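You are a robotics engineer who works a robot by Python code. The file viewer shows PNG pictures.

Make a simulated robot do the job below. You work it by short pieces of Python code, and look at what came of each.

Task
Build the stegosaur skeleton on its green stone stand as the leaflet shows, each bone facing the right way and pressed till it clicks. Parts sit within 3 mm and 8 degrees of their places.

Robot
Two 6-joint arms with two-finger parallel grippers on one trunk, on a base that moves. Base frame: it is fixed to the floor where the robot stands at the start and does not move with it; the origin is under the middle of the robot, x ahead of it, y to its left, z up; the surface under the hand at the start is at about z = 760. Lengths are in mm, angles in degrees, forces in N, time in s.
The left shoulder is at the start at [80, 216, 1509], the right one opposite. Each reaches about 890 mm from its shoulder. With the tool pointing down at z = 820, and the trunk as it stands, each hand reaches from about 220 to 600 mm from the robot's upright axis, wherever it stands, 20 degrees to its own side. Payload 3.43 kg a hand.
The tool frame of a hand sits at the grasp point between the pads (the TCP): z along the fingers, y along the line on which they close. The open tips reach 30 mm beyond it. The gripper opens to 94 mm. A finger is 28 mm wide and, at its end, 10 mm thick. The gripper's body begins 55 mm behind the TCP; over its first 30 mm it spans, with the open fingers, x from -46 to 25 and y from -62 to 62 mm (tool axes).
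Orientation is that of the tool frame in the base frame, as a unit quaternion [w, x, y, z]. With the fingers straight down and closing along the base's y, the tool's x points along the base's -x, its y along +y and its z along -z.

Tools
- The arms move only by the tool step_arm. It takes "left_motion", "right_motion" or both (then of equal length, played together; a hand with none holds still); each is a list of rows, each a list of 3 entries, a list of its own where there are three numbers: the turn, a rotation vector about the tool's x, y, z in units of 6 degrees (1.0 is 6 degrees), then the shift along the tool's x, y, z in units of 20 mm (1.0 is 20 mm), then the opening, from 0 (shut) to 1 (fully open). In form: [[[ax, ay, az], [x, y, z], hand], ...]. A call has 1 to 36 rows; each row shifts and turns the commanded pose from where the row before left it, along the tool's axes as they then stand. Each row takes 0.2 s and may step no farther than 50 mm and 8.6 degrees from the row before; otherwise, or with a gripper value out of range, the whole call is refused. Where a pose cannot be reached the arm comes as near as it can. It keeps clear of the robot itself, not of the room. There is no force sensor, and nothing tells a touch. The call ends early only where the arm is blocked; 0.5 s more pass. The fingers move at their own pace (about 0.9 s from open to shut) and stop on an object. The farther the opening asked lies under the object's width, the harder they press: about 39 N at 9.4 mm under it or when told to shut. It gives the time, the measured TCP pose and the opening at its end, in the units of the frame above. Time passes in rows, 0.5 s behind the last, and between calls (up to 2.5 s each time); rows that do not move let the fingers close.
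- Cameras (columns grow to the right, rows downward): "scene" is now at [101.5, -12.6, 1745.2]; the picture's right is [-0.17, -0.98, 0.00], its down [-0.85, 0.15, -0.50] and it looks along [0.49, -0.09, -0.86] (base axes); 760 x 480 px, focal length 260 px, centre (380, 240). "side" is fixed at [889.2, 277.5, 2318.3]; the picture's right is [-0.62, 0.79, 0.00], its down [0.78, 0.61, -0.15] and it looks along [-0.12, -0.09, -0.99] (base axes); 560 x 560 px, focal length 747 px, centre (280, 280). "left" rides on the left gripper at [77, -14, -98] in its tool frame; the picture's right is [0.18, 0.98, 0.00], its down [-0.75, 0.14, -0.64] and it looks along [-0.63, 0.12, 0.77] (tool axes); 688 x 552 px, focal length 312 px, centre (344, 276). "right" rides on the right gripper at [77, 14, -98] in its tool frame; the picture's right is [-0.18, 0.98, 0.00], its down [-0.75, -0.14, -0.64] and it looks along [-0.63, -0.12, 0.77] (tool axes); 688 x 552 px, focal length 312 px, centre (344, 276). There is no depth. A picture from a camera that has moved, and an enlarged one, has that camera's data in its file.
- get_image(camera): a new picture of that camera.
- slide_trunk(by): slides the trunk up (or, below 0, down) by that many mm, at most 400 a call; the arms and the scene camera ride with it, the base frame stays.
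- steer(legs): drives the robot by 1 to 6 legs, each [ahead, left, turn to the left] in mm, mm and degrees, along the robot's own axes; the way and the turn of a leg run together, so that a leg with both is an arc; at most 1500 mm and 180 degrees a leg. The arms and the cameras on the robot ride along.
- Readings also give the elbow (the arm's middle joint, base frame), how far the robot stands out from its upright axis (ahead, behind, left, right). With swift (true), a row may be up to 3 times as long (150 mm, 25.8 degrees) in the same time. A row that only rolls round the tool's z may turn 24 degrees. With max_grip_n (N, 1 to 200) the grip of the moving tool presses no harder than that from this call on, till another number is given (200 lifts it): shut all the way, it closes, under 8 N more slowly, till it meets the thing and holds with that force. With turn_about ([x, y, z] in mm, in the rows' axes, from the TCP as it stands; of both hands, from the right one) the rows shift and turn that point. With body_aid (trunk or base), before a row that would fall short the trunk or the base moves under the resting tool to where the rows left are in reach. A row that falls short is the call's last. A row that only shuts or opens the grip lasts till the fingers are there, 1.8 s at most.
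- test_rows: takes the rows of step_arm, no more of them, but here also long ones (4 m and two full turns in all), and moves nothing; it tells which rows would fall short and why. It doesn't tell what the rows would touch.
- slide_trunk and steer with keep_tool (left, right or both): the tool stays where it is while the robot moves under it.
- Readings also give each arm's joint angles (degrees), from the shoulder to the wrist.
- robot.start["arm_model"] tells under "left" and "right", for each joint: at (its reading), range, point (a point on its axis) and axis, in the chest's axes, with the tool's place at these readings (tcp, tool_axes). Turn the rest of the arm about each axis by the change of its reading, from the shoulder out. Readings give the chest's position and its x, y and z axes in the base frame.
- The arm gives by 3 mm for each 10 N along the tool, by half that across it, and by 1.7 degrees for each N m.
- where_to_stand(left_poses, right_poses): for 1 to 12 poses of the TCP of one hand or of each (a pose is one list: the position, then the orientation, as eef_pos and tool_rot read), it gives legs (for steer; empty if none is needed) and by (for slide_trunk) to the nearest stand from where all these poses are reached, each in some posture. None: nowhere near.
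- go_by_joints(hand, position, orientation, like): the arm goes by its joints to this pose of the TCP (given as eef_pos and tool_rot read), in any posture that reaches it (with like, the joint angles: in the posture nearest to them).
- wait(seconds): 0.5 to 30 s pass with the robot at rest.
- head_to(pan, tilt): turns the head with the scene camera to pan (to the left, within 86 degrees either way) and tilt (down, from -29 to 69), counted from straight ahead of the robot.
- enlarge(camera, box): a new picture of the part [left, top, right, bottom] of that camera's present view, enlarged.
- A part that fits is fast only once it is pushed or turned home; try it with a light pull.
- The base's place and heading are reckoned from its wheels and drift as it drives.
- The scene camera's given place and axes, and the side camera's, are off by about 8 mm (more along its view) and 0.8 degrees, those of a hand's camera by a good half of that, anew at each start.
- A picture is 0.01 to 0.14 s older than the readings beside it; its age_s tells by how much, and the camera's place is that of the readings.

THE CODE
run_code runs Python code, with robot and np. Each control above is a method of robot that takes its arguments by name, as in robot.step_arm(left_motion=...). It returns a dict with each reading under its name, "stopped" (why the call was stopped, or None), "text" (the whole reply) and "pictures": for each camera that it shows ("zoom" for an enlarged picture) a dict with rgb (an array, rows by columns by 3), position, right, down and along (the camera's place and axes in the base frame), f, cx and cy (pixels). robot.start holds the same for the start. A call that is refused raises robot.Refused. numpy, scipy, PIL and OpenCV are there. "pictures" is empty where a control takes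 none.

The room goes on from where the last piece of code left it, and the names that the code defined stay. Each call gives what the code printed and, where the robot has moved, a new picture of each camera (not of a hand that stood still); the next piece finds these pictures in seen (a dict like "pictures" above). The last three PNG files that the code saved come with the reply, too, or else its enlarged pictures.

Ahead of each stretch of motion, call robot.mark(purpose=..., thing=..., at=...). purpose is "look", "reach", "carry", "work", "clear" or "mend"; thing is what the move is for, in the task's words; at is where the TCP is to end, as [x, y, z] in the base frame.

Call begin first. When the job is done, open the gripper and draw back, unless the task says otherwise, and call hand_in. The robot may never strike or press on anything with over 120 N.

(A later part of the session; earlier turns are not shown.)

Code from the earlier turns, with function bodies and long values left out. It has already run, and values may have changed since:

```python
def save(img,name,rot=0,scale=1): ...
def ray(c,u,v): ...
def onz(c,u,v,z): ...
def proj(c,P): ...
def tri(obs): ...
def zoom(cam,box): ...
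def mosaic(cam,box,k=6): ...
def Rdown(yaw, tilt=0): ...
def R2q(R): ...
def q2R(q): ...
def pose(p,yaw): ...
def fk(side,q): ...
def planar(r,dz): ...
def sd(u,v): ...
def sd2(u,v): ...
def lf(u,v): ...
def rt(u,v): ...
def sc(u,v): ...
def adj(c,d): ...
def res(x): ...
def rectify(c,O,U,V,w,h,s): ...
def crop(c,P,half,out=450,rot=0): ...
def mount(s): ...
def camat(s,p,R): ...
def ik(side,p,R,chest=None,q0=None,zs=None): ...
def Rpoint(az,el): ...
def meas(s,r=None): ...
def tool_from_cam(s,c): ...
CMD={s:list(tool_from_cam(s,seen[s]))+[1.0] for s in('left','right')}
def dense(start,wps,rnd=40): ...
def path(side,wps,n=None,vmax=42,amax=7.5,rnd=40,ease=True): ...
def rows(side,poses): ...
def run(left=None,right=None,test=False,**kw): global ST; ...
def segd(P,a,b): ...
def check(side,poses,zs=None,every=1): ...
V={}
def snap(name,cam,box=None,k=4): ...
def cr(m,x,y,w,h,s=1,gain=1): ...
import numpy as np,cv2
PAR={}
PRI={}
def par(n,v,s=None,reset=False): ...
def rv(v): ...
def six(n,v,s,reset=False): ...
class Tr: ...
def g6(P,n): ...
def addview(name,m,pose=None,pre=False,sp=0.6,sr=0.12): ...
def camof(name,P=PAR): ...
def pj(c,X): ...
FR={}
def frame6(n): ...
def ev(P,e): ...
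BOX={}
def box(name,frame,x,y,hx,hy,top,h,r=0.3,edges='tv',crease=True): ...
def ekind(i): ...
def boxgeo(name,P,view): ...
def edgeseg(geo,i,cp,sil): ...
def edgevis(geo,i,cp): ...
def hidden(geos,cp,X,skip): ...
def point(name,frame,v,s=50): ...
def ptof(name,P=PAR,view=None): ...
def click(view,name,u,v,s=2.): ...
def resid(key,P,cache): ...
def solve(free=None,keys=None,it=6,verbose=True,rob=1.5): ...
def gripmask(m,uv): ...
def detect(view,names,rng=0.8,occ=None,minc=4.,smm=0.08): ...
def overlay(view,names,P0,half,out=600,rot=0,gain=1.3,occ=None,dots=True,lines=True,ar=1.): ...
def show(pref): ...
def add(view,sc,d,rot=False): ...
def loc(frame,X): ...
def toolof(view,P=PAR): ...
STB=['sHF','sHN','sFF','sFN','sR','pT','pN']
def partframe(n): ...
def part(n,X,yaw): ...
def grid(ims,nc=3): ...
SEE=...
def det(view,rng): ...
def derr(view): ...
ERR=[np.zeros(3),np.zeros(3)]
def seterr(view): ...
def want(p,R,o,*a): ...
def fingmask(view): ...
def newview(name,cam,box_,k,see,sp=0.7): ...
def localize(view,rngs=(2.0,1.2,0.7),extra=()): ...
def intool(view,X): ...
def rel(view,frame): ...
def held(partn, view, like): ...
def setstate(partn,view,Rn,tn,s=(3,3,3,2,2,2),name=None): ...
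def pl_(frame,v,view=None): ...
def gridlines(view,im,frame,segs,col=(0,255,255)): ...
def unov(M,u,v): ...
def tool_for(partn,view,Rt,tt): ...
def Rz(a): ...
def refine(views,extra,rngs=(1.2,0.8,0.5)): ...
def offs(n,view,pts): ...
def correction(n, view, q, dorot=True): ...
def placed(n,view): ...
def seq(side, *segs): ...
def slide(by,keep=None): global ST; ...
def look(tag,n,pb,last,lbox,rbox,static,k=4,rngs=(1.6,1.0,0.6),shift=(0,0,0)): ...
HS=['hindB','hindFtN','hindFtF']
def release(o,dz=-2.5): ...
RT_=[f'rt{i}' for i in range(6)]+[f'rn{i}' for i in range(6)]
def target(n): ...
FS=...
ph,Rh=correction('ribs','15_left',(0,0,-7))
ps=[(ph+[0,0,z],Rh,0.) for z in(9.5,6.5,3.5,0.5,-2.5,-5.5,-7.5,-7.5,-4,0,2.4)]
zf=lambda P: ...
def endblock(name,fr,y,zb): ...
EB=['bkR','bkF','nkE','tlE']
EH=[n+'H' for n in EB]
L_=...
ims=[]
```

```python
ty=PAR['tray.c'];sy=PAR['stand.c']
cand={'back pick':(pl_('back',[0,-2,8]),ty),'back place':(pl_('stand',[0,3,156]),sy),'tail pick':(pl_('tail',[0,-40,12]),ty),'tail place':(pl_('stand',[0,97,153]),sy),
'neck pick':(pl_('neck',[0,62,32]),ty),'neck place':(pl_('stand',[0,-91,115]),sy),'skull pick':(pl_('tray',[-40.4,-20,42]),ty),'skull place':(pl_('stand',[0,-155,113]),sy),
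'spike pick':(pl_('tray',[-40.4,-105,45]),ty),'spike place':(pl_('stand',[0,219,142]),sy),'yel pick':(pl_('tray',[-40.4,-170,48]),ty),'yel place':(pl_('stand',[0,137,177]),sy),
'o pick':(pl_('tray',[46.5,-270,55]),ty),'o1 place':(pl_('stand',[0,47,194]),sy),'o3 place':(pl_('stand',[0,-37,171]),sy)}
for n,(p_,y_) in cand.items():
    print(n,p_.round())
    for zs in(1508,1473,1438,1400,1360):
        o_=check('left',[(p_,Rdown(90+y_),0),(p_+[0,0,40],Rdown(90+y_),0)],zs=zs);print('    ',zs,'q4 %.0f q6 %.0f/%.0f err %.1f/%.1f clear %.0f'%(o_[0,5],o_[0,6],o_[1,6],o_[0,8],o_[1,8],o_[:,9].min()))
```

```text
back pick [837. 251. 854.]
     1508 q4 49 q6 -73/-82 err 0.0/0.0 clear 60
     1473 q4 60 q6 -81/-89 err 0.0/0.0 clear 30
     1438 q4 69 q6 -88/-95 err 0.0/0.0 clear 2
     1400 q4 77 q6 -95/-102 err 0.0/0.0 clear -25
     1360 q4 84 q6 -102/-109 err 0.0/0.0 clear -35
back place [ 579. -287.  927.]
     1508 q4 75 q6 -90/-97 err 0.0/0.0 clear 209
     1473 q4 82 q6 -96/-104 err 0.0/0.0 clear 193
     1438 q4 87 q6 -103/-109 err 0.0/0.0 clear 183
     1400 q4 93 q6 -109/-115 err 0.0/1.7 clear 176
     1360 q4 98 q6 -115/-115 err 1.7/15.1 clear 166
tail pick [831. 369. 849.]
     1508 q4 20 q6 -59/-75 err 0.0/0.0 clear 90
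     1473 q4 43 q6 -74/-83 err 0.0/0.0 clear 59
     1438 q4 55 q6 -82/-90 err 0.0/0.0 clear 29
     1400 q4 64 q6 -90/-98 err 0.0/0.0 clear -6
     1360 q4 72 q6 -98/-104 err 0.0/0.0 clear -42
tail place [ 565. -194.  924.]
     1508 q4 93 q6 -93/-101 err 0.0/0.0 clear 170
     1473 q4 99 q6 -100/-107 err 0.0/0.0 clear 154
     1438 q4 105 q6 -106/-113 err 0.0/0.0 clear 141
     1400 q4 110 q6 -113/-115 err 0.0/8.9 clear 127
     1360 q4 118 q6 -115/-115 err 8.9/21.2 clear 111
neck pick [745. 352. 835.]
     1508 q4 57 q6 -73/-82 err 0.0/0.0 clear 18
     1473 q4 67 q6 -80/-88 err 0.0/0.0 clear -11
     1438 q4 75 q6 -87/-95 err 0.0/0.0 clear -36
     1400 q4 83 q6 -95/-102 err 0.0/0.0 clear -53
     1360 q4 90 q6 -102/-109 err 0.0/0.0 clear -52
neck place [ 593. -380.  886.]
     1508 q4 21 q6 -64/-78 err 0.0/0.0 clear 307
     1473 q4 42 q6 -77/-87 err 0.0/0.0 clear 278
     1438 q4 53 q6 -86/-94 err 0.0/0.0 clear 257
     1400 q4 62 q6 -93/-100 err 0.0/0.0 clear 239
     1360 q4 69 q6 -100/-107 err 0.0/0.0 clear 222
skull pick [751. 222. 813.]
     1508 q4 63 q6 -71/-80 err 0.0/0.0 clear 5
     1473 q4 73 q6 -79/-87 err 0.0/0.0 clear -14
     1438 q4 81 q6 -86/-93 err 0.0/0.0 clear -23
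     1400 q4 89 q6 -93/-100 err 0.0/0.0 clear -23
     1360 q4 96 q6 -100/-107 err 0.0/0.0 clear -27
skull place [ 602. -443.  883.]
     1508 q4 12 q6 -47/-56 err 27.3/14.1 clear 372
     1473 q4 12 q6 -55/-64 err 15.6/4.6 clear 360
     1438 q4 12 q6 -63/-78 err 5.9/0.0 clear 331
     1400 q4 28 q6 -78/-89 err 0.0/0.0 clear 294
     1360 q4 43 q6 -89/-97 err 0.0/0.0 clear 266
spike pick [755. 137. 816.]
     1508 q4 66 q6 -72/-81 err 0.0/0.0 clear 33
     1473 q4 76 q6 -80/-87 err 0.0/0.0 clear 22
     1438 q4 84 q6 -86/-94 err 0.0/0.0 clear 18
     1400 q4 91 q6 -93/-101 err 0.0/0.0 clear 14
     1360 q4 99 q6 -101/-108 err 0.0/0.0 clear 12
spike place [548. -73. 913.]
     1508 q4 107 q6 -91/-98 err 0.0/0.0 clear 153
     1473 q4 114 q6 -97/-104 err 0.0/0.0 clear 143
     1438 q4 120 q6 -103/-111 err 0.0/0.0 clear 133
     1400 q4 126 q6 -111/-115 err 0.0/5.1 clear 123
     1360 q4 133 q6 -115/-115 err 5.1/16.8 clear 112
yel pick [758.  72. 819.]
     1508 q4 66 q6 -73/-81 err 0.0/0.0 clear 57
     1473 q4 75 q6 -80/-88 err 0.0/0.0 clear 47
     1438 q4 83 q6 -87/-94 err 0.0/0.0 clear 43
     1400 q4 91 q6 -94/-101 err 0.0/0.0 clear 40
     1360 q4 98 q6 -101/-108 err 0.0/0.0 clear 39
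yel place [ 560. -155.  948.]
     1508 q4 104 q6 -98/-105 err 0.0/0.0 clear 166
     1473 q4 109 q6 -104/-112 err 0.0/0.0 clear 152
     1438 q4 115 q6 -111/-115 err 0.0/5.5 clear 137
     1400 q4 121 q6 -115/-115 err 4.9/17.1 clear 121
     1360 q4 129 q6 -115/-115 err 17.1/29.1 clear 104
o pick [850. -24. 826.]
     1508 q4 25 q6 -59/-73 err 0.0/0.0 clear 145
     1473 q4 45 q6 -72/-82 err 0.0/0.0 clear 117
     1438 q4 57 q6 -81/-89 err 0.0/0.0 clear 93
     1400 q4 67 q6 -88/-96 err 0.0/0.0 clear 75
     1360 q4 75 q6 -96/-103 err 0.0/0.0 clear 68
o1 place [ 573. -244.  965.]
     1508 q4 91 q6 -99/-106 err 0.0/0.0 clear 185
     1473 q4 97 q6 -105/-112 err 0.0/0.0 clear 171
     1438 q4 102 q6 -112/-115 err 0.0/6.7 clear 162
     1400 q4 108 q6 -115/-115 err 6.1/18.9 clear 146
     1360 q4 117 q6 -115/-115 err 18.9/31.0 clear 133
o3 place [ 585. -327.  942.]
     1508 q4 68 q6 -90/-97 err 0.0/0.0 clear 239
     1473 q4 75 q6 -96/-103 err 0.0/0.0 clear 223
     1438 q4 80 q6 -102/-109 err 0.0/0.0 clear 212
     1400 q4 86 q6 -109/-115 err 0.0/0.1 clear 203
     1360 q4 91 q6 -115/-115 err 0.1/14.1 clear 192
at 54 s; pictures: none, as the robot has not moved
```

```python
a=release(0.78)
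robot.mark(purpose='clear',thing='rib cage',at=(a[0][0]+[0,0,70]).tolist())
r=run(a);r=slide(70)
p,R,o=CMD['left']
ERR[0]=np.array([-2.3,0.8,1.0]);ERR[1]=np.array([-0.2,0.1,0.1])
G=pl_('back',[0,-3,8]);Rg=Rdown(90+PAR['back@t.c'])
b=path('left',[(p+[25,25,18],R,0.7,25),want(G+[0,0,85],Rg,0.34,55),want(G,Rg,0.32)])
print(len(b));print(check('left',b,every=2))
robot.mark(purpose='reach',thing='back (middle spine)',at=G.tolist())
r=run(b)
BP=['bk1','bk2','bk3','bkR','bkF','bkRP','bkFP']
newview('17_left','left',[100,0,520,345],4,BP[:5]+['bkRH','nkS','trayB'])
localize('17_left')
print(derr('17_left'),rel('17_left','back'))
save(overlay('17_left',SEE['17_left'],pl_('back',[0,20,-10]),65,900,ar=1.1),'a.png')
snap('17_right','right',[430,40,688,300],4);addview('17_right',V['17_right'])
save(V['17_right']['rgb'],'b.png',180)
```

```text
left: cmd [ 581.72 -289.78  869.72] meas-cmd [-1.22  1.58  0.98] rot [-0.06 -0.21  0.17] w 73.5 q [-36.7, 15.5, 0.0, 77.0, 0.0, -92.4, -16.6]
t 55.4 stopped None chest [214.3, -34.8, 1438.6]
left meas-cmd [-1.52  0.48  0.08] [-0.06 -0.21  0.17]
right meas-cmd [ 0.67 -1.08 -1.72] [ 0.23 -0.04  0.03]
t 56.8 None [214.2, -35.3, 1507.9] [-840.0, 0.0]
18
[[ 590.9  -280.6   946.33  -34.83   14.99   78.72  -93.77  -18.55    0.    206.88]
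 [ 626.07 -221.96  956.1   -26.83    9.65   87.7   -97.43  -27.06    0.    178.48]
 [ 660.34 -146.15  953.23  -16.01    3.99   94.26  -98.35  -38.77    0.    158.04]
 [ 694.6   -70.35  950.36   -3.55    0.92   97.31  -98.33  -52.13    0.    131.96]
 [ 728.87    5.46  947.49    9.62    0.79   96.95  -97.8   -66.19    0.    103.01]
 [ 763.13   81.26  944.62   22.18    3.62   93.15  -96.78  -79.65    0.     76.15]
 [ 797.4   157.07  941.76   33.15    9.13   85.8   -94.88  -91.51    0.     57.26]
 [ 831.12  231.67  931.71   42.05   17.07   73.11  -90.06 -101.46    0.     61.7 ]
 [ 838.96  249.02  867.84   43.86   22.56   53.02  -75.44 -103.23    0.     61.3 ]]
left: cmd [838.96 249.02 853.27] meas-cmd [-3.06  2.38  0.73] rot [0.04 0.02 0.27] w 30.3 q [44.2, 23.1, 0.0, 49.4, -0.1, -72.4, -103.3]
t 61.3 stopped None chest [214.4, -35.2, 1507.9]
n 78 par 6 med 0.36 >3: 0
n_17_left.x=-0.26(0.10)  n_17_left.y=0.34(0.10)  n_17_left.z=-0.48(0.07)  n_17_left.a=-0.08(0.04)  n_17_left.b=0.13(0.04)  n_17_left.c=-0.07(0.02)
(array([-4.27,  1.49, -0.37]), array([-0.12,  0.14,  0.27])) (array([2.2 , 1.94, 6.63]), array([-0.07, -0.01, -0.17]))
at 61 s; pictures: scene, right, left, side, a.png, b.png
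```

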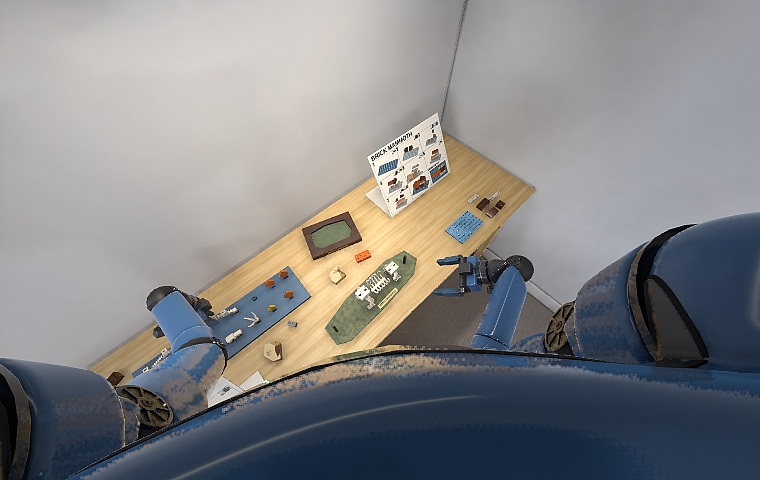

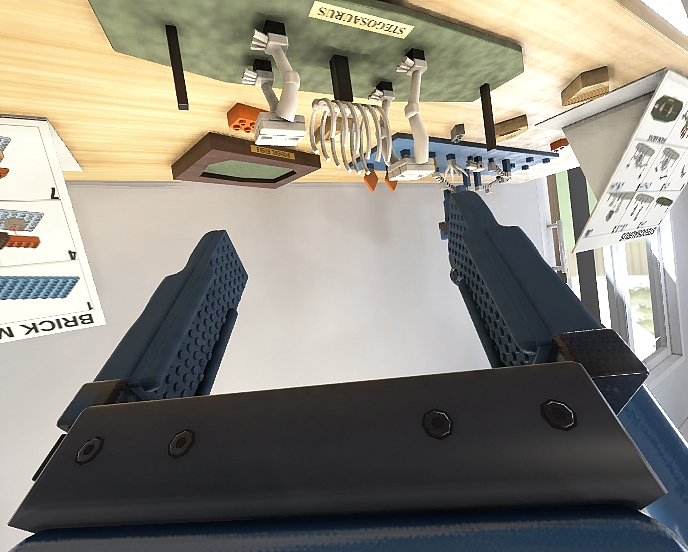

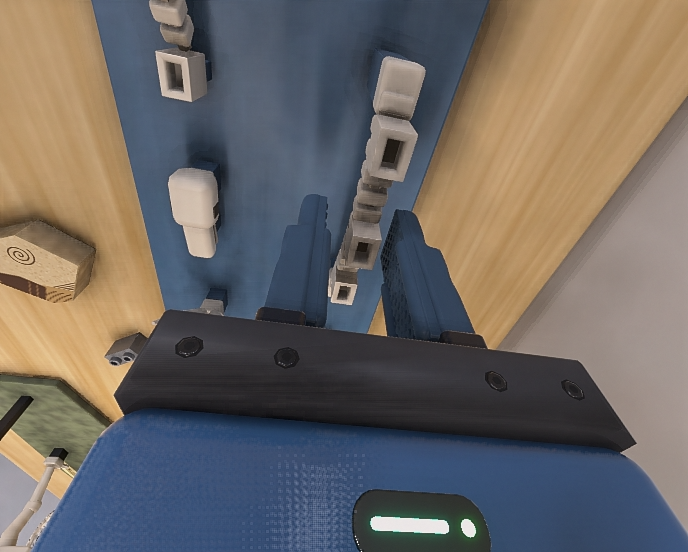

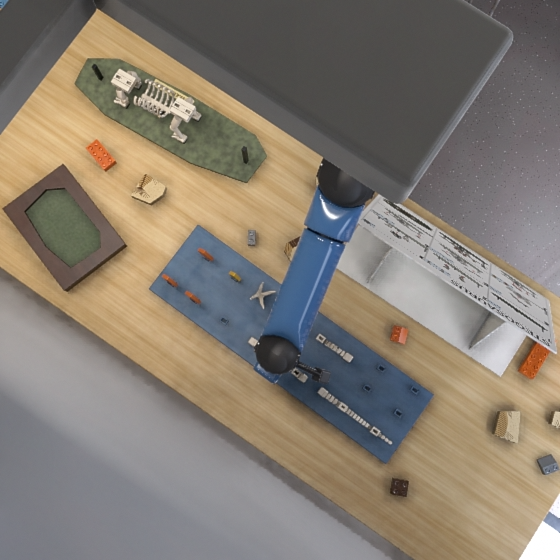

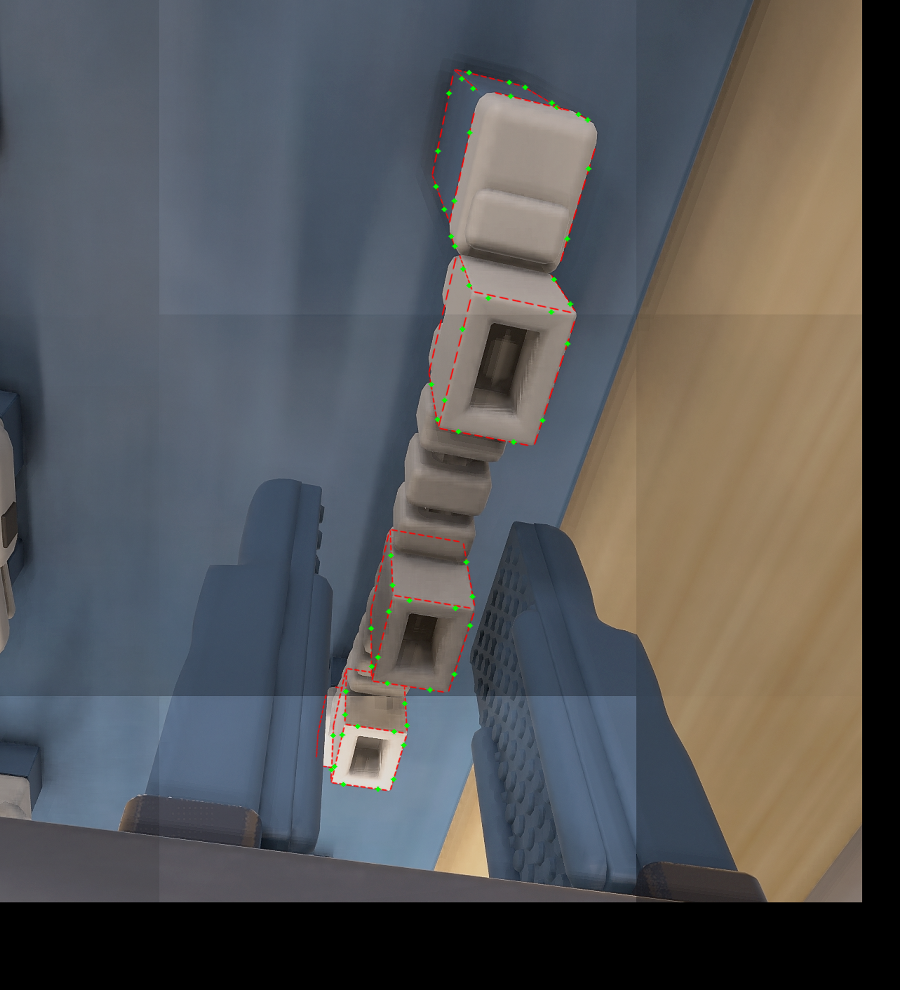

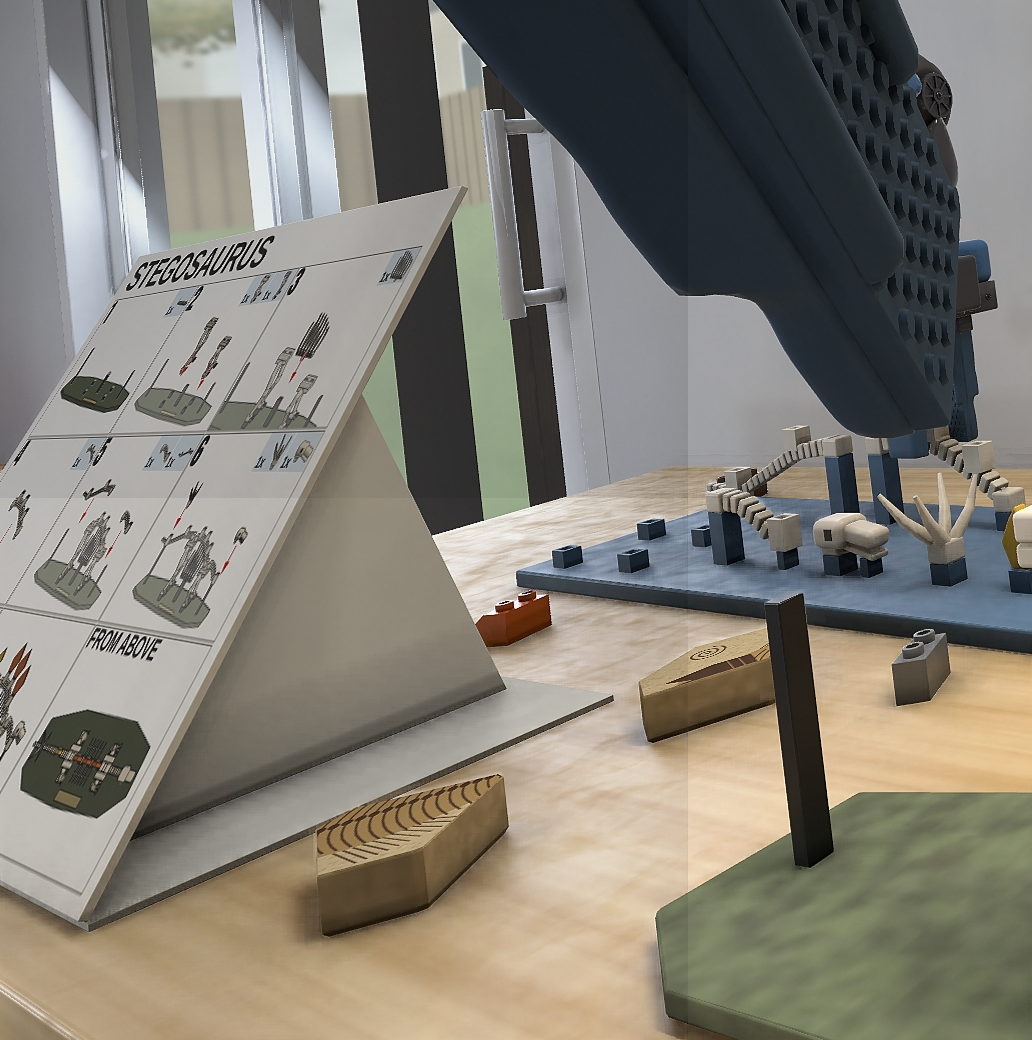

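```python
H_,W_=V['17_right']['rgb'].shape[:2]
X,e=tri([(camof('17_right'),W_-464,H_-187),(camof('0_left'),512/0.6,385/0.6),(camof('0_scene'),294,290)]);print('leaflet corner',X,e)
LC=X
def stand_pose(y,z):
    R,t=FR['stand'](PAR,None);return R,t+R@np.array([0,y,z])
_target=target
def target(n):
    Rs=FR['stand'](PAR,None)[0]
    if n=='back':
        a,b=ptof('hindSF'),ptof('foreSR');d=a-b;R=Rz(np.degrees(np.arctan2(-d[0],d[1])))
        return R,(a-R@np.array([0,PAR['bk.yr'],PAR['bk.zr']])+b-R@np.array([0,PAR['bk.yf'],PAR['bk.zr']-36]))/2
    if n=='tail': return Rs,ptof('hindSR')-Rs@np.array([0,PAR['tl.y'],PAR['tl.zb']])
    if n=='neck': return Rs,ptof('foreSF')-Rs@np.array([0,PAR['nk.y'],PAR['nk.z']])
    if n in TGT: return Rs,ptof(TGT[n])
    return _target(n)
TGT={}
p,R,o=CMD['left'];Rv,pv=toolof('17_left');d=rel('17_left','back')[0];d[2]=0;d[0]-=3
p1=p+Rv@d
Rt,tt=target('back');pT,RT=tool_for('back','17_left',Rt,tt);pT=pT+RT@d;print(pT)
ERR[0]=np.array([-2.3,-0.3,0.6]);ERR[1]=np.array([-0.1,0.0,-0.1])
b=seq('left',[(p1,R,0.25),(p1,R,0.)],[(p1+[0,0,z],R,0.) for z in(1,5,12)],('path',[(p1+[0,0,110],R,0,60),want(pT+[0,0,70],RT,0,35),want(pT+[0,0,12.5],RT,0)]))
print(len(b));print(check('left',b[4:],every=2))
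```

```text
leaflet corner [ 566.01  207.93 1024.89] [1.4766962640093735, 0.6368995987721165, 1.0113264973165417]
[ 579.27 -288.06  924.95]
25
[[ 840.94  248.33  865.27   43.71   23.12   51.66  -74.64 -103.08    0.     63.07]
 [ 840.94  248.33  907.04   43.71   20.38   63.75  -83.99 -103.11    0.     65.14]
 [ 822.4   210.01  964.26   39.62   14.43   82.73  -97.03  -99.01    0.     65.88]
 [ 787.85  138.6   969.63   30.64    7.41   93.01 -100.35  -88.89    0.     67.66]
 [ 753.25   67.08  973.78   19.81    2.52   99.7  -102.2   -77.29    0.     87.6 ]
 [ 718.65   -4.44  977.93    7.51    0.07  103.24 -103.35  -64.22    0.    113.13]
 [ 684.04  -75.97  982.07   -5.3     0.36  103.67 -104.11  -50.62    0.    139.67]
 [ 649.44 -147.49  986.22  -17.43    3.34  100.98 -104.45  -37.71    0.    160.36]
 [ 614.84 -219.01  990.37  -27.99    8.65   95.17 -103.98  -26.36    0.    177.75]
 [ 582.58 -285.69  978.32  -36.18   15.18   84.2   -99.55  -17.41    0.    209.72]
 [ 581.57 -287.76  936.85  -36.41   15.56   76.23  -91.96  -17.17    0.    211.53]]
at 61 s; pictures: none, as the robot has not moved
```

```python
robot.mark(purpose='reach',thing='back (middle spine)',at=p1.tolist())
r=run(b[:2])
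if 9<r['left_gripper_width']<15:
    robot.mark(purpose='carry',thing='back (middle spine)',at=(pT+[0,0,12.5]).tolist())
    r=run(b[2:])
    ST2=['hindB','hindSF','hindSR','foreB','foreSF','foreSR','sR','pN','pT','sHN','sHF','sFN','sFF']
    look('18','back',BP,'17_left',[150,0,560,345],[160,10,510,225],ST2,shift=-d)
    offs('back','18_left',[(0,58,-34),(0,-66,-70)])
    save(overlay('18_left',SEE['18_left'],pl_('back',[0,25,-10],'18_left'),65,900,ar=1.1),'a.png')
    save(overlay('18_right',SEE['18_right'],pl_('stand',[0,0,125]),85,1200,180,ar=0.7),'b.png')
```

```text
left: cmd [840.94 248.33 853.27] meas-cmd [-2.84  1.67  0.03] rot [-0.04  0.1   0.27] w 11.8 q [44.1, 23.7, 0.0, 48.4, -0.1, -72.0, -103.1]
t 62.2 stopped None chest [214.3, -35.1, 1507.9]
left: cmd [ 581.57 -287.76  936.85] meas-cmd [-1.17 -0.54  1.55] rot [0.15 0.01 0.19] w 11.8 q [-36.7, 15.6, 0.0, 76.3, -0.1, -92.3, -16.7]
t 67.2 stopped None chest [214.8, -34.8, 1508.2]
n 26 par 6 med 0.63 >3: 0
n_18_left.x=0.11(0.15)  n_18_left.y=0.36(0.18)  n_18_left.z=1.19(0.32)  n_18_left.a=-0.09(0.06)  n_18_left.b=0.02(0.05)  n_18_left.c=-0.08(0.05)
n 128 par 6 med 0.52 >3: 6
n_18_right.x=0.15(0.16)  n_18_right.y=-1.53(0.10)  n_18_right.z=-0.38(0.18)  n_18_right.a=0.02(0.01)  n_18_right.b=0.04(0.03)  n_18_right.c=-0.12(0.02)
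n 222 par 18 med 0.4 >3: 2
tool-cmd (array([-2.42, -0.69,  0.72]), array([0.08, 0.07, 0.21])) 
in tool (array([ 2.6 , -0.24,  6.25]), array([-0.09,  0.06, -0.34])) was (array([2.2 , 1.94, 6.63]), array([-0.07, -0.01, -0.17]))
rot [0.17 0.1  0.15]
(0, 58, -34) [-0.64 -0.65 13.18]
(0, -66, -70) [-0.39 -0.54 12.8 ]
at 67 s; pictures: scene, left, side, a.png, b.png
```

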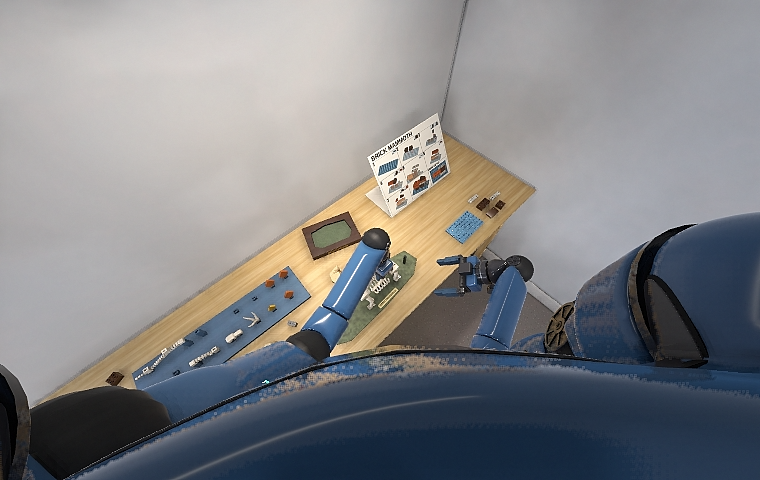

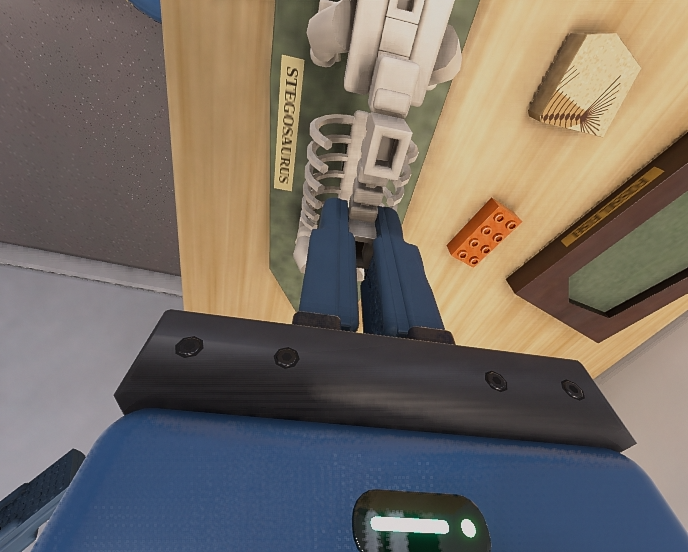

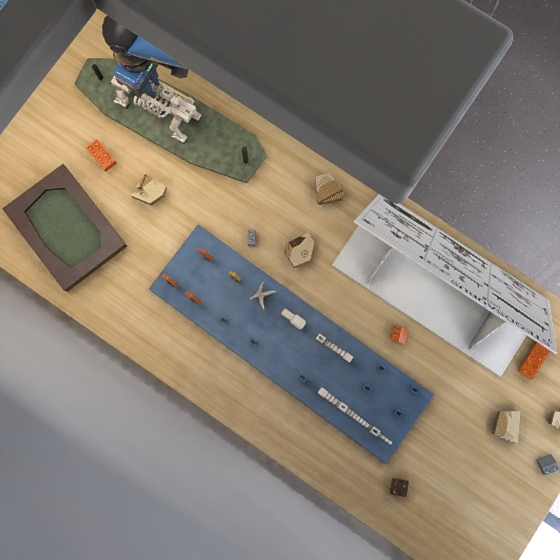

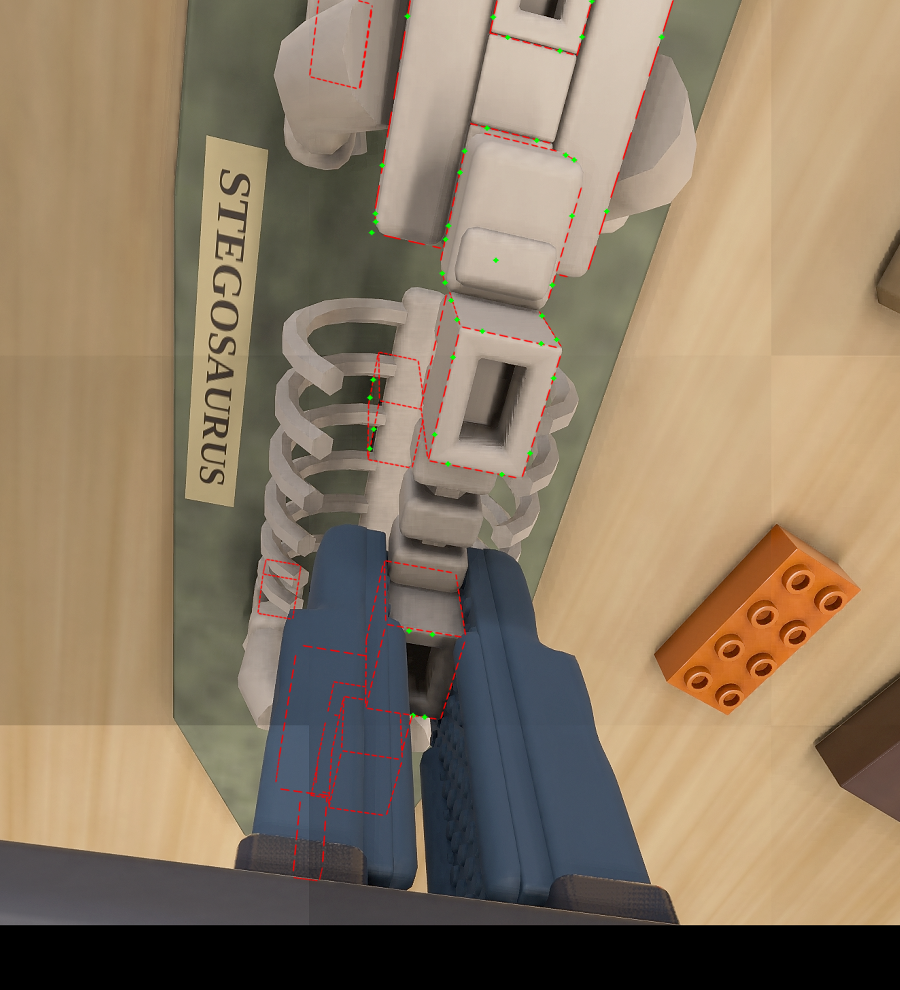

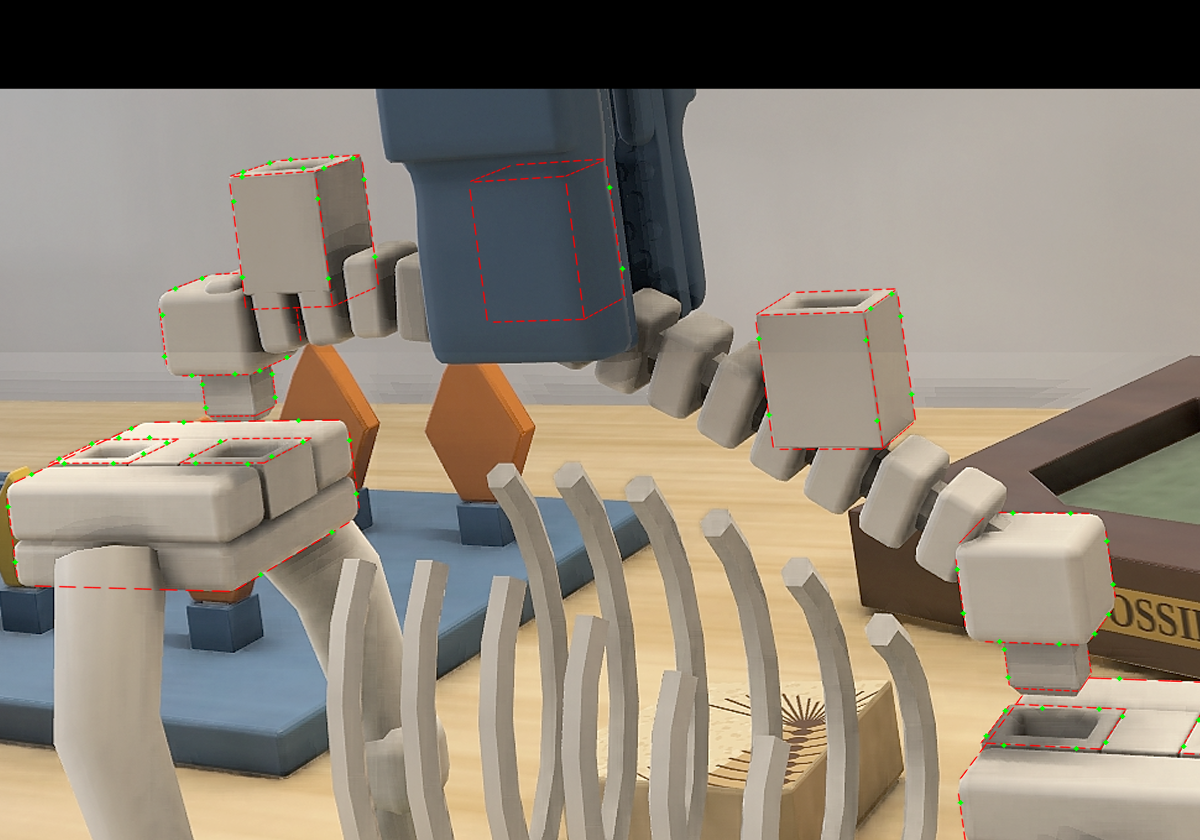

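```python
PAR['bk.h']=18;PRI['bk.h']=(18,1)
ph,Rh=correction('back','18_left',(0,-4,-52));print(ph,CMD['left'][0])
ps=[(ph+[0,0,z],Rh,0.) for z in(10,7,4,1,-2,-5,-8,-9.5,-9.5,-5,0,2.4)]
robot.mark(purpose='work',thing='back (press home, light pull)',at=ph.tolist())
r=run(ps)
look('19','back',BP[:5],'18_left',[150,0,560,345],[160,10,510,225],ST2)
offs('back','19_left',[(0,58,-34),(0,-66,-70)])
save(overlay('19_right',[],pl_('stand',[0,0,115]),85,1200,180,ar=0.7),'b.png')
```

```text
[ 581.87 -286.94  923.86] [ 581.57 -287.76  936.85]
left: cmd [ 581.87 -286.94  926.26] meas-cmd [-1.07 -1.46 -0.96] rot [-0.01  0.11  0.34] w 11.8 q [-36.6, 15.3, 0.0, 74.6, 0.0, -89.9, -16.9]
t 69.8 stopped None chest [215.5, -33.9, 1508.1]
n 24 par 6 med 0.19 >3: 1
n_19_left.x=-0.29(0.16)  n_19_left.y=-0.42(0.23)  n_19_left.z=-0.00(0.25)  n_19_left.a=-0.05(0.10)  n_19_left.b=-0.06(0.06)  n_19_left.c=-0.07(0.05)
n 114 par 6 med 0.44 >3: 2
n_19_right.x=0.08(0.16)  n_19_right.y=-1.62(0.10)  n_19_right.z=-0.41(0.19)  n_19_right.a=0.03(0.01)  n_19_right.b=0.03(0.03)  n_19_right.c=-0.12(0.02)
n 228 par 18 med 0.45 >3: 7
tool-cmd (array([-2.39, -0.67, -1.18]), array([-0.13,  0.07,  0.23])) 
in tool (array([ 2.61, -0.28,  6.27]), array([-0.05,  0.15, -0.41])) was (array([ 2.6 , -0.24,  6.25]), array([-0.09,  0.06, -0.34]))
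rot [-0.17  0.13 -0.05]
(0, 58, -34) [-0.03 -0.1   0.3 ]
(0, -66, -70) [-0.23 -0.21  0.67]
at 70 s; pictures: scene, left, side, b.png
```

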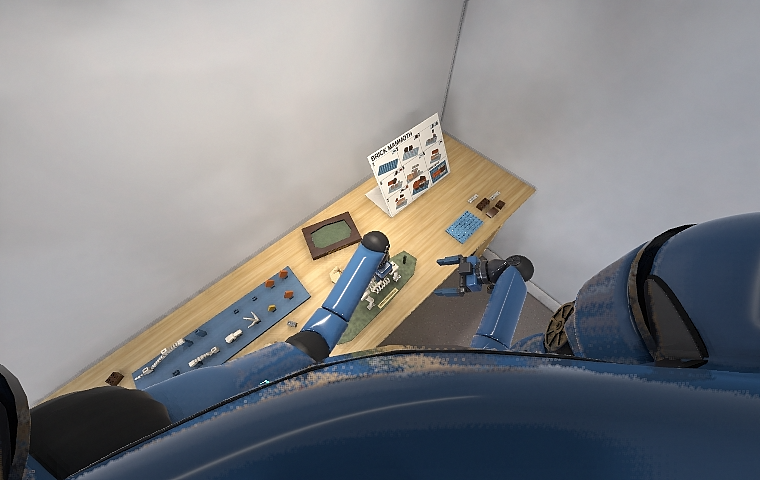

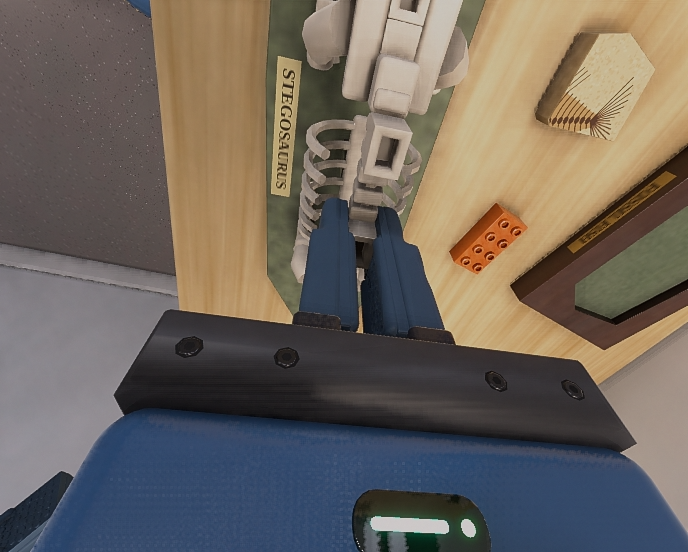

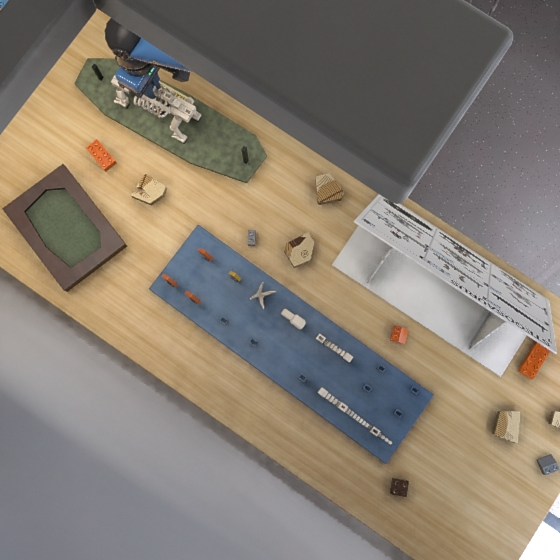

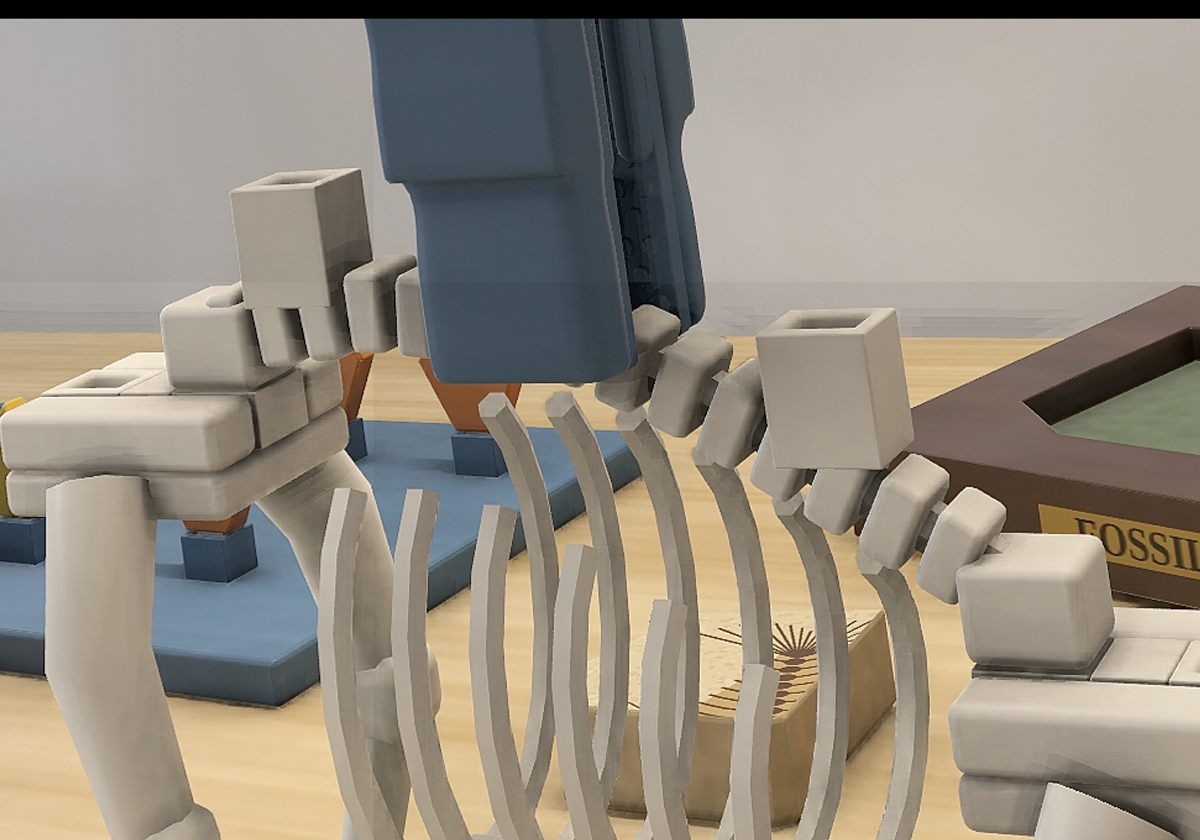

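```python
det('18_right',0.5);det('19_right',0.5);solve(it=2);show(['eb.','bk.z','hind@s','fore@s','back@19'])
offs('back','19_left',[(0,58,-34),(0,-66,-70)])
save(grid([overlay('19_right',[],ptof('hindSF'),16,600,180),overlay('19_right',[],ptof('foreSR'),16,600,180),overlay('19_right',SEE['19_right'],ptof('hindSF'),16,600,180),overlay('19_right',SEE['19_right'],ptof('foreSR'),16,600,180)],2),'a.png')
```

```text
n 4264 par 552 med 0.32 >3: 66
bk.z1=2.97(0.06)  bk.z3=-20.07(0.07)  hind@s.x=568.56(0.21)  hind@s.y=-214.80(0.21)  hind@s.z=891.44(0.25)  hind@s.a=0.08(0.04)  hind@s.b=-0.00(0.03)  hind@s.c=8.52(0.06)  fore@s.x=590.32(0.24)  fore@s.y=-363.14(0.24)  fore@s.z=855.35(0.26)  fore@s.a=0.05(0.05)  fore@s.b=-0.05(0.05)  fore@s.c=8.58(0.07)  eb.hx=6.99(0.02)  eb.hy=8.49(0.03)  eb.h=12.95(0.07)  eb.r=2.00(0.09)  bk.zr=-26.93(0.07)  back@19_left.x=578.94(0.24)  back@19_left.y=-284.91(0.22)  back@19_left.z=918.72(0.26)  back@19_left.a=-0.12(0.05)  back@19_left.b=0.09(0.14)  back@19_left.c=8.35(0.10)
rot [-0.12  0.09  0.05]
(0, 58, -34) [-0.01 -0.03  0.27]
(0, -66, -70) [ 0.04 -0.11  0.53]
at 70 s; pictures: a.png
```

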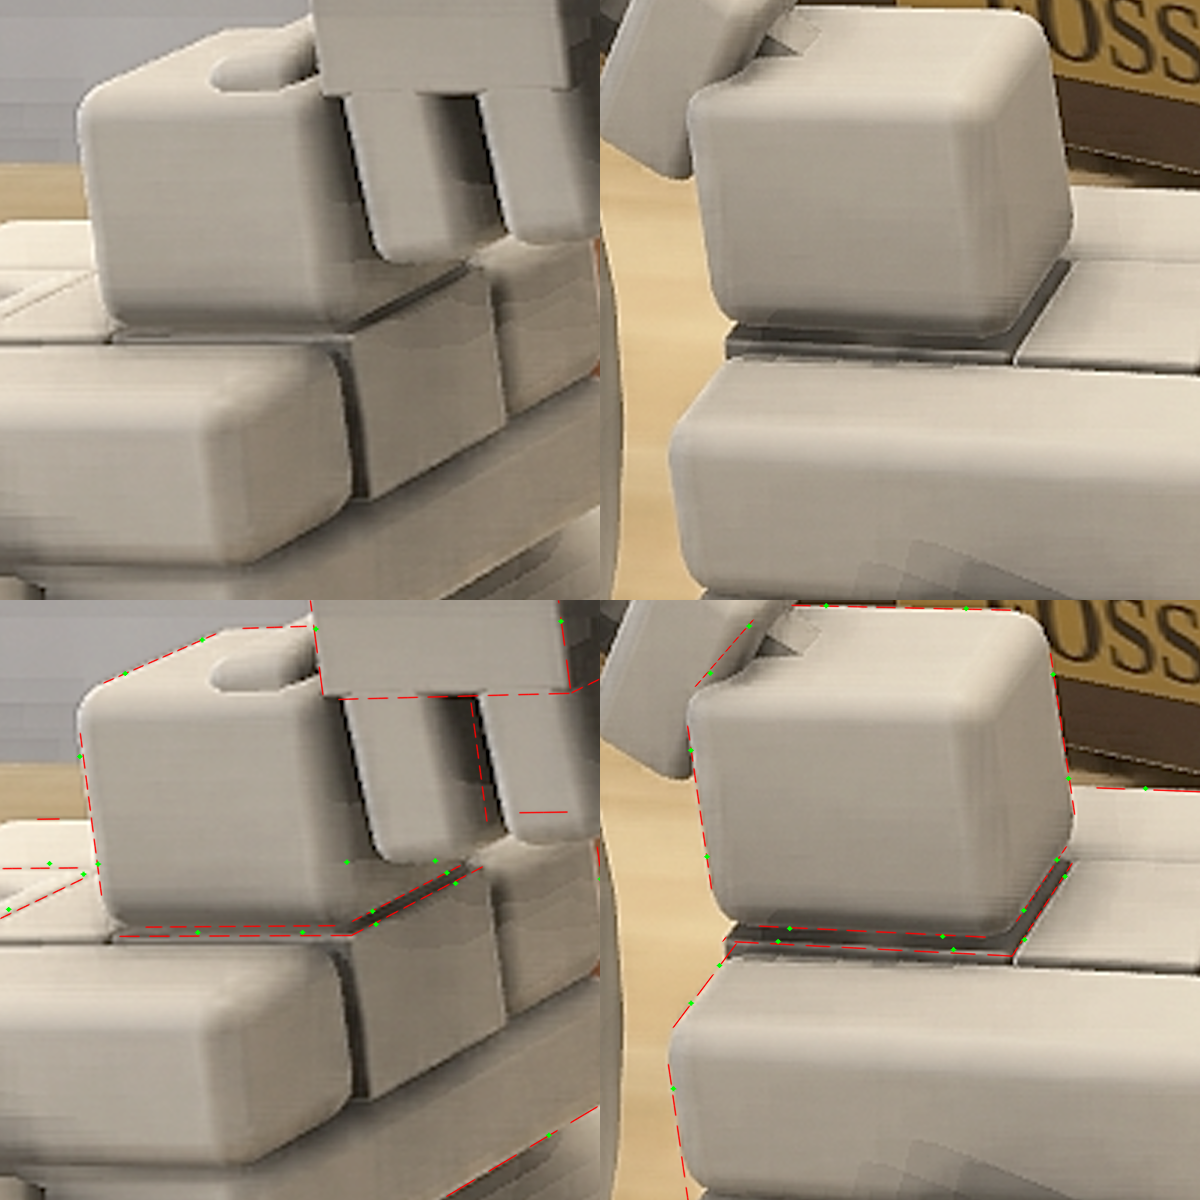

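```python
ps=[(ph+[0,0,z],Rh,0.) for z in(-2,-7,-11,-12)]
robot.mark(purpose='work',thing='back (press home)',at=ph.tolist())
r=run(ps)
look('20','back',BP[:5],'19_left',[150,0,560,345],[160,10,510,225],ST2)
offs('back','20_left',[(0,58,-34),(0,-66,-70)])
save(grid([overlay('20_right',[],ptof('hindSF'),16,600,180),overlay('20_right',[],ptof('foreSR'),16,600,180)],2),'a.png')
```

```text
left: cmd [ 581.87 -286.94  911.86] meas-cmd [-1.17 -1.66 13.34] rot [ 0.16 -0.04  0.09] w 11.8 q [-36.5, 16.1, 0.0, 73.1, -0.1, -89.4, -17.0]
t 70.8 stopped None chest [212.0, -32.6, 1509.2]
n 26 par 6 med 0.29 >3: 1
n_20_left.x=-0.13(0.14)  n_20_left.y=-0.04(0.23)  n_20_left.z=-0.07(0.25)  n_20_left.a=-0.06(0.09)  n_20_left.b=-0.00(0.05)  n_20_left.c=-0.08(0.05)
n 118 par 6 med 0.45 >3: 3
n_20_right.x=-0.48(0.16)  n_20_right.y=0.54(0.10)  n_20_right.z=-0.21(0.19)  n_20_right.a=-0.11(0.01)  n_20_right.b=-0.06(0.03)  n_20_right.c=0.03(0.02)
n 224 par 18 med 0.39 >3: 6
tool-cmd (array([-2.38, -0.55, 12.9 ]), array([0.02, 0.03, 0.25])) 
in tool (array([ 2.53, -0.17,  6.2 ]), array([-0.01,  0.08, -0.29])) was (array([ 2.54, -0.18,  6.19]), array([-0.02,  0.1 , -0.32]))
rot [0.01 0.   0.08]
(0, 58, -34) [ 0.01 -0.04  0.25]
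(0, -66, -70) [ 0.18 -0.04  0.22]
at 71 s; pictures: scene, side, a.png
```

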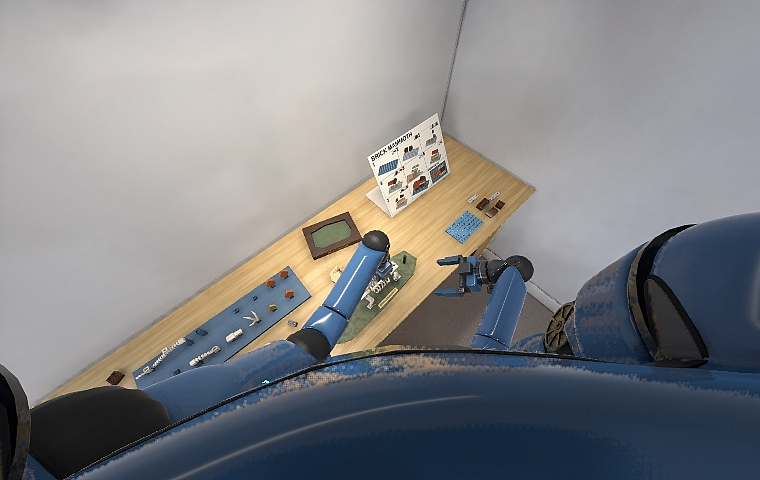

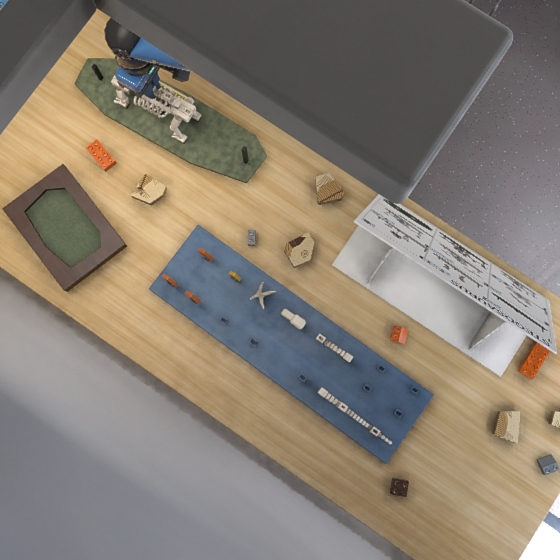

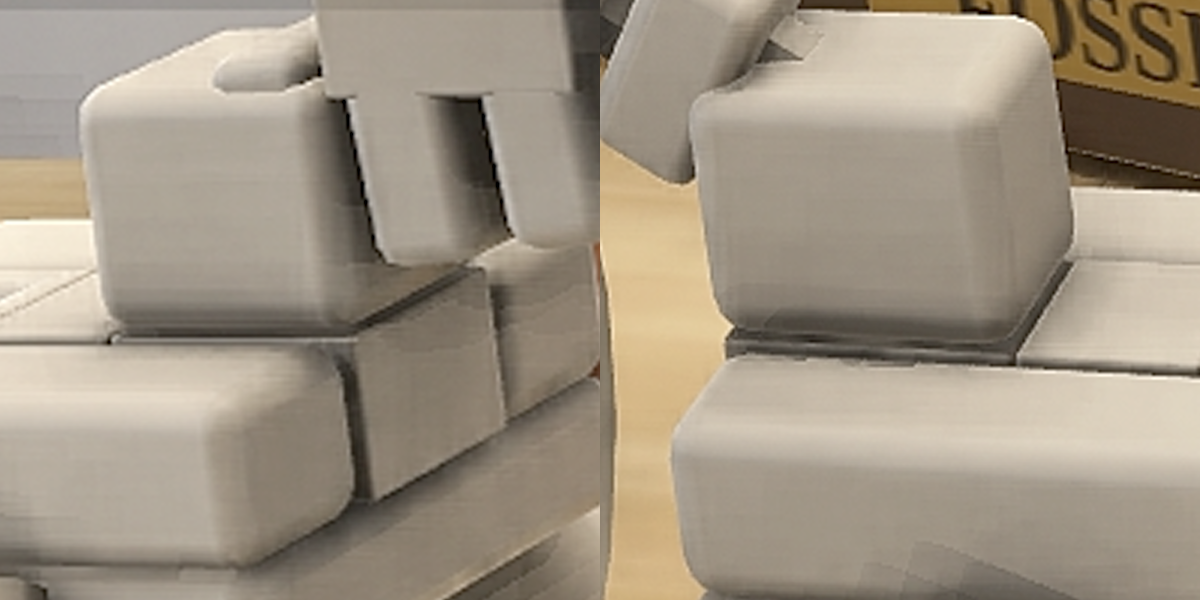

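```python
ps=[(ph+[0,0,z],Rh,0.) for z in(-6,-1,2.6)]
robot.mark(purpose='work',thing='back (light pull)',at=ph.tolist())
r=run(ps)
look('21','back',BP[:5],'20_left',[150,0,560,345],[160,10,510,225],ST2)
offs('back','21_left',[(0,58,-34),(0,-66,-70)])
save(grid([overlay('21_right',[],ptof('hindSF'),16,600,180),overlay('21_right',[],ptof('foreSR'),16,600,180)],2),'a.png')
```

```text
left: cmd [ 581.87 -286.94  926.46] meas-cmd [-1.07 -1.46 -1.16] rot [-0.01  0.11  0.09] w 11.8 q [-36.6, 15.4, 0.0, 74.6, 0.0, -89.9, -16.9]
t 71.5 stopped None chest [214.8, -34.7, 1509.4]
n 26 par 6 med 0.29 >3: 0
n_21_left.x=-0.02(0.17)  n_21_left.y=-0.27(0.23)  n_21_left.z=-0.11(0.25)  n_21_left.a=0.00(0.09)  n_21_left.b=0.06(0.07)  n_21_left.c=0.02(0.08)
n 120 par 6 med 0.42 >3: 6
n_21_right.x=-0.22(0.15)  n_21_right.y=1.06(0.10)  n_21_right.z=0.43(0.18)  n_21_right.a=-0.06(0.01)  n_21_right.b=-0.05(0.03)  n_21_right.c=0.00(0.02)
n 228 par 18 med 0.41 >3: 7
tool-cmd (array([-2.4 , -0.49, -1.62]), array([-0.06,  0.06,  0.21])) 
in tool (array([ 2.54, -0.13,  6.18]), array([-0.01,  0.09, -0.24])) was (array([ 2.53, -0.17,  6.2 ]), array([-0.01,  0.08, -0.29]))
rot [-0.06  0.05  0.09]
(0, 58, -34) [-0.01 -0.02  0.27]
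(0, -66, -70) [ 0.16 -0.07  0.41]
at 72 s; pictures: scene, side, a.png
```

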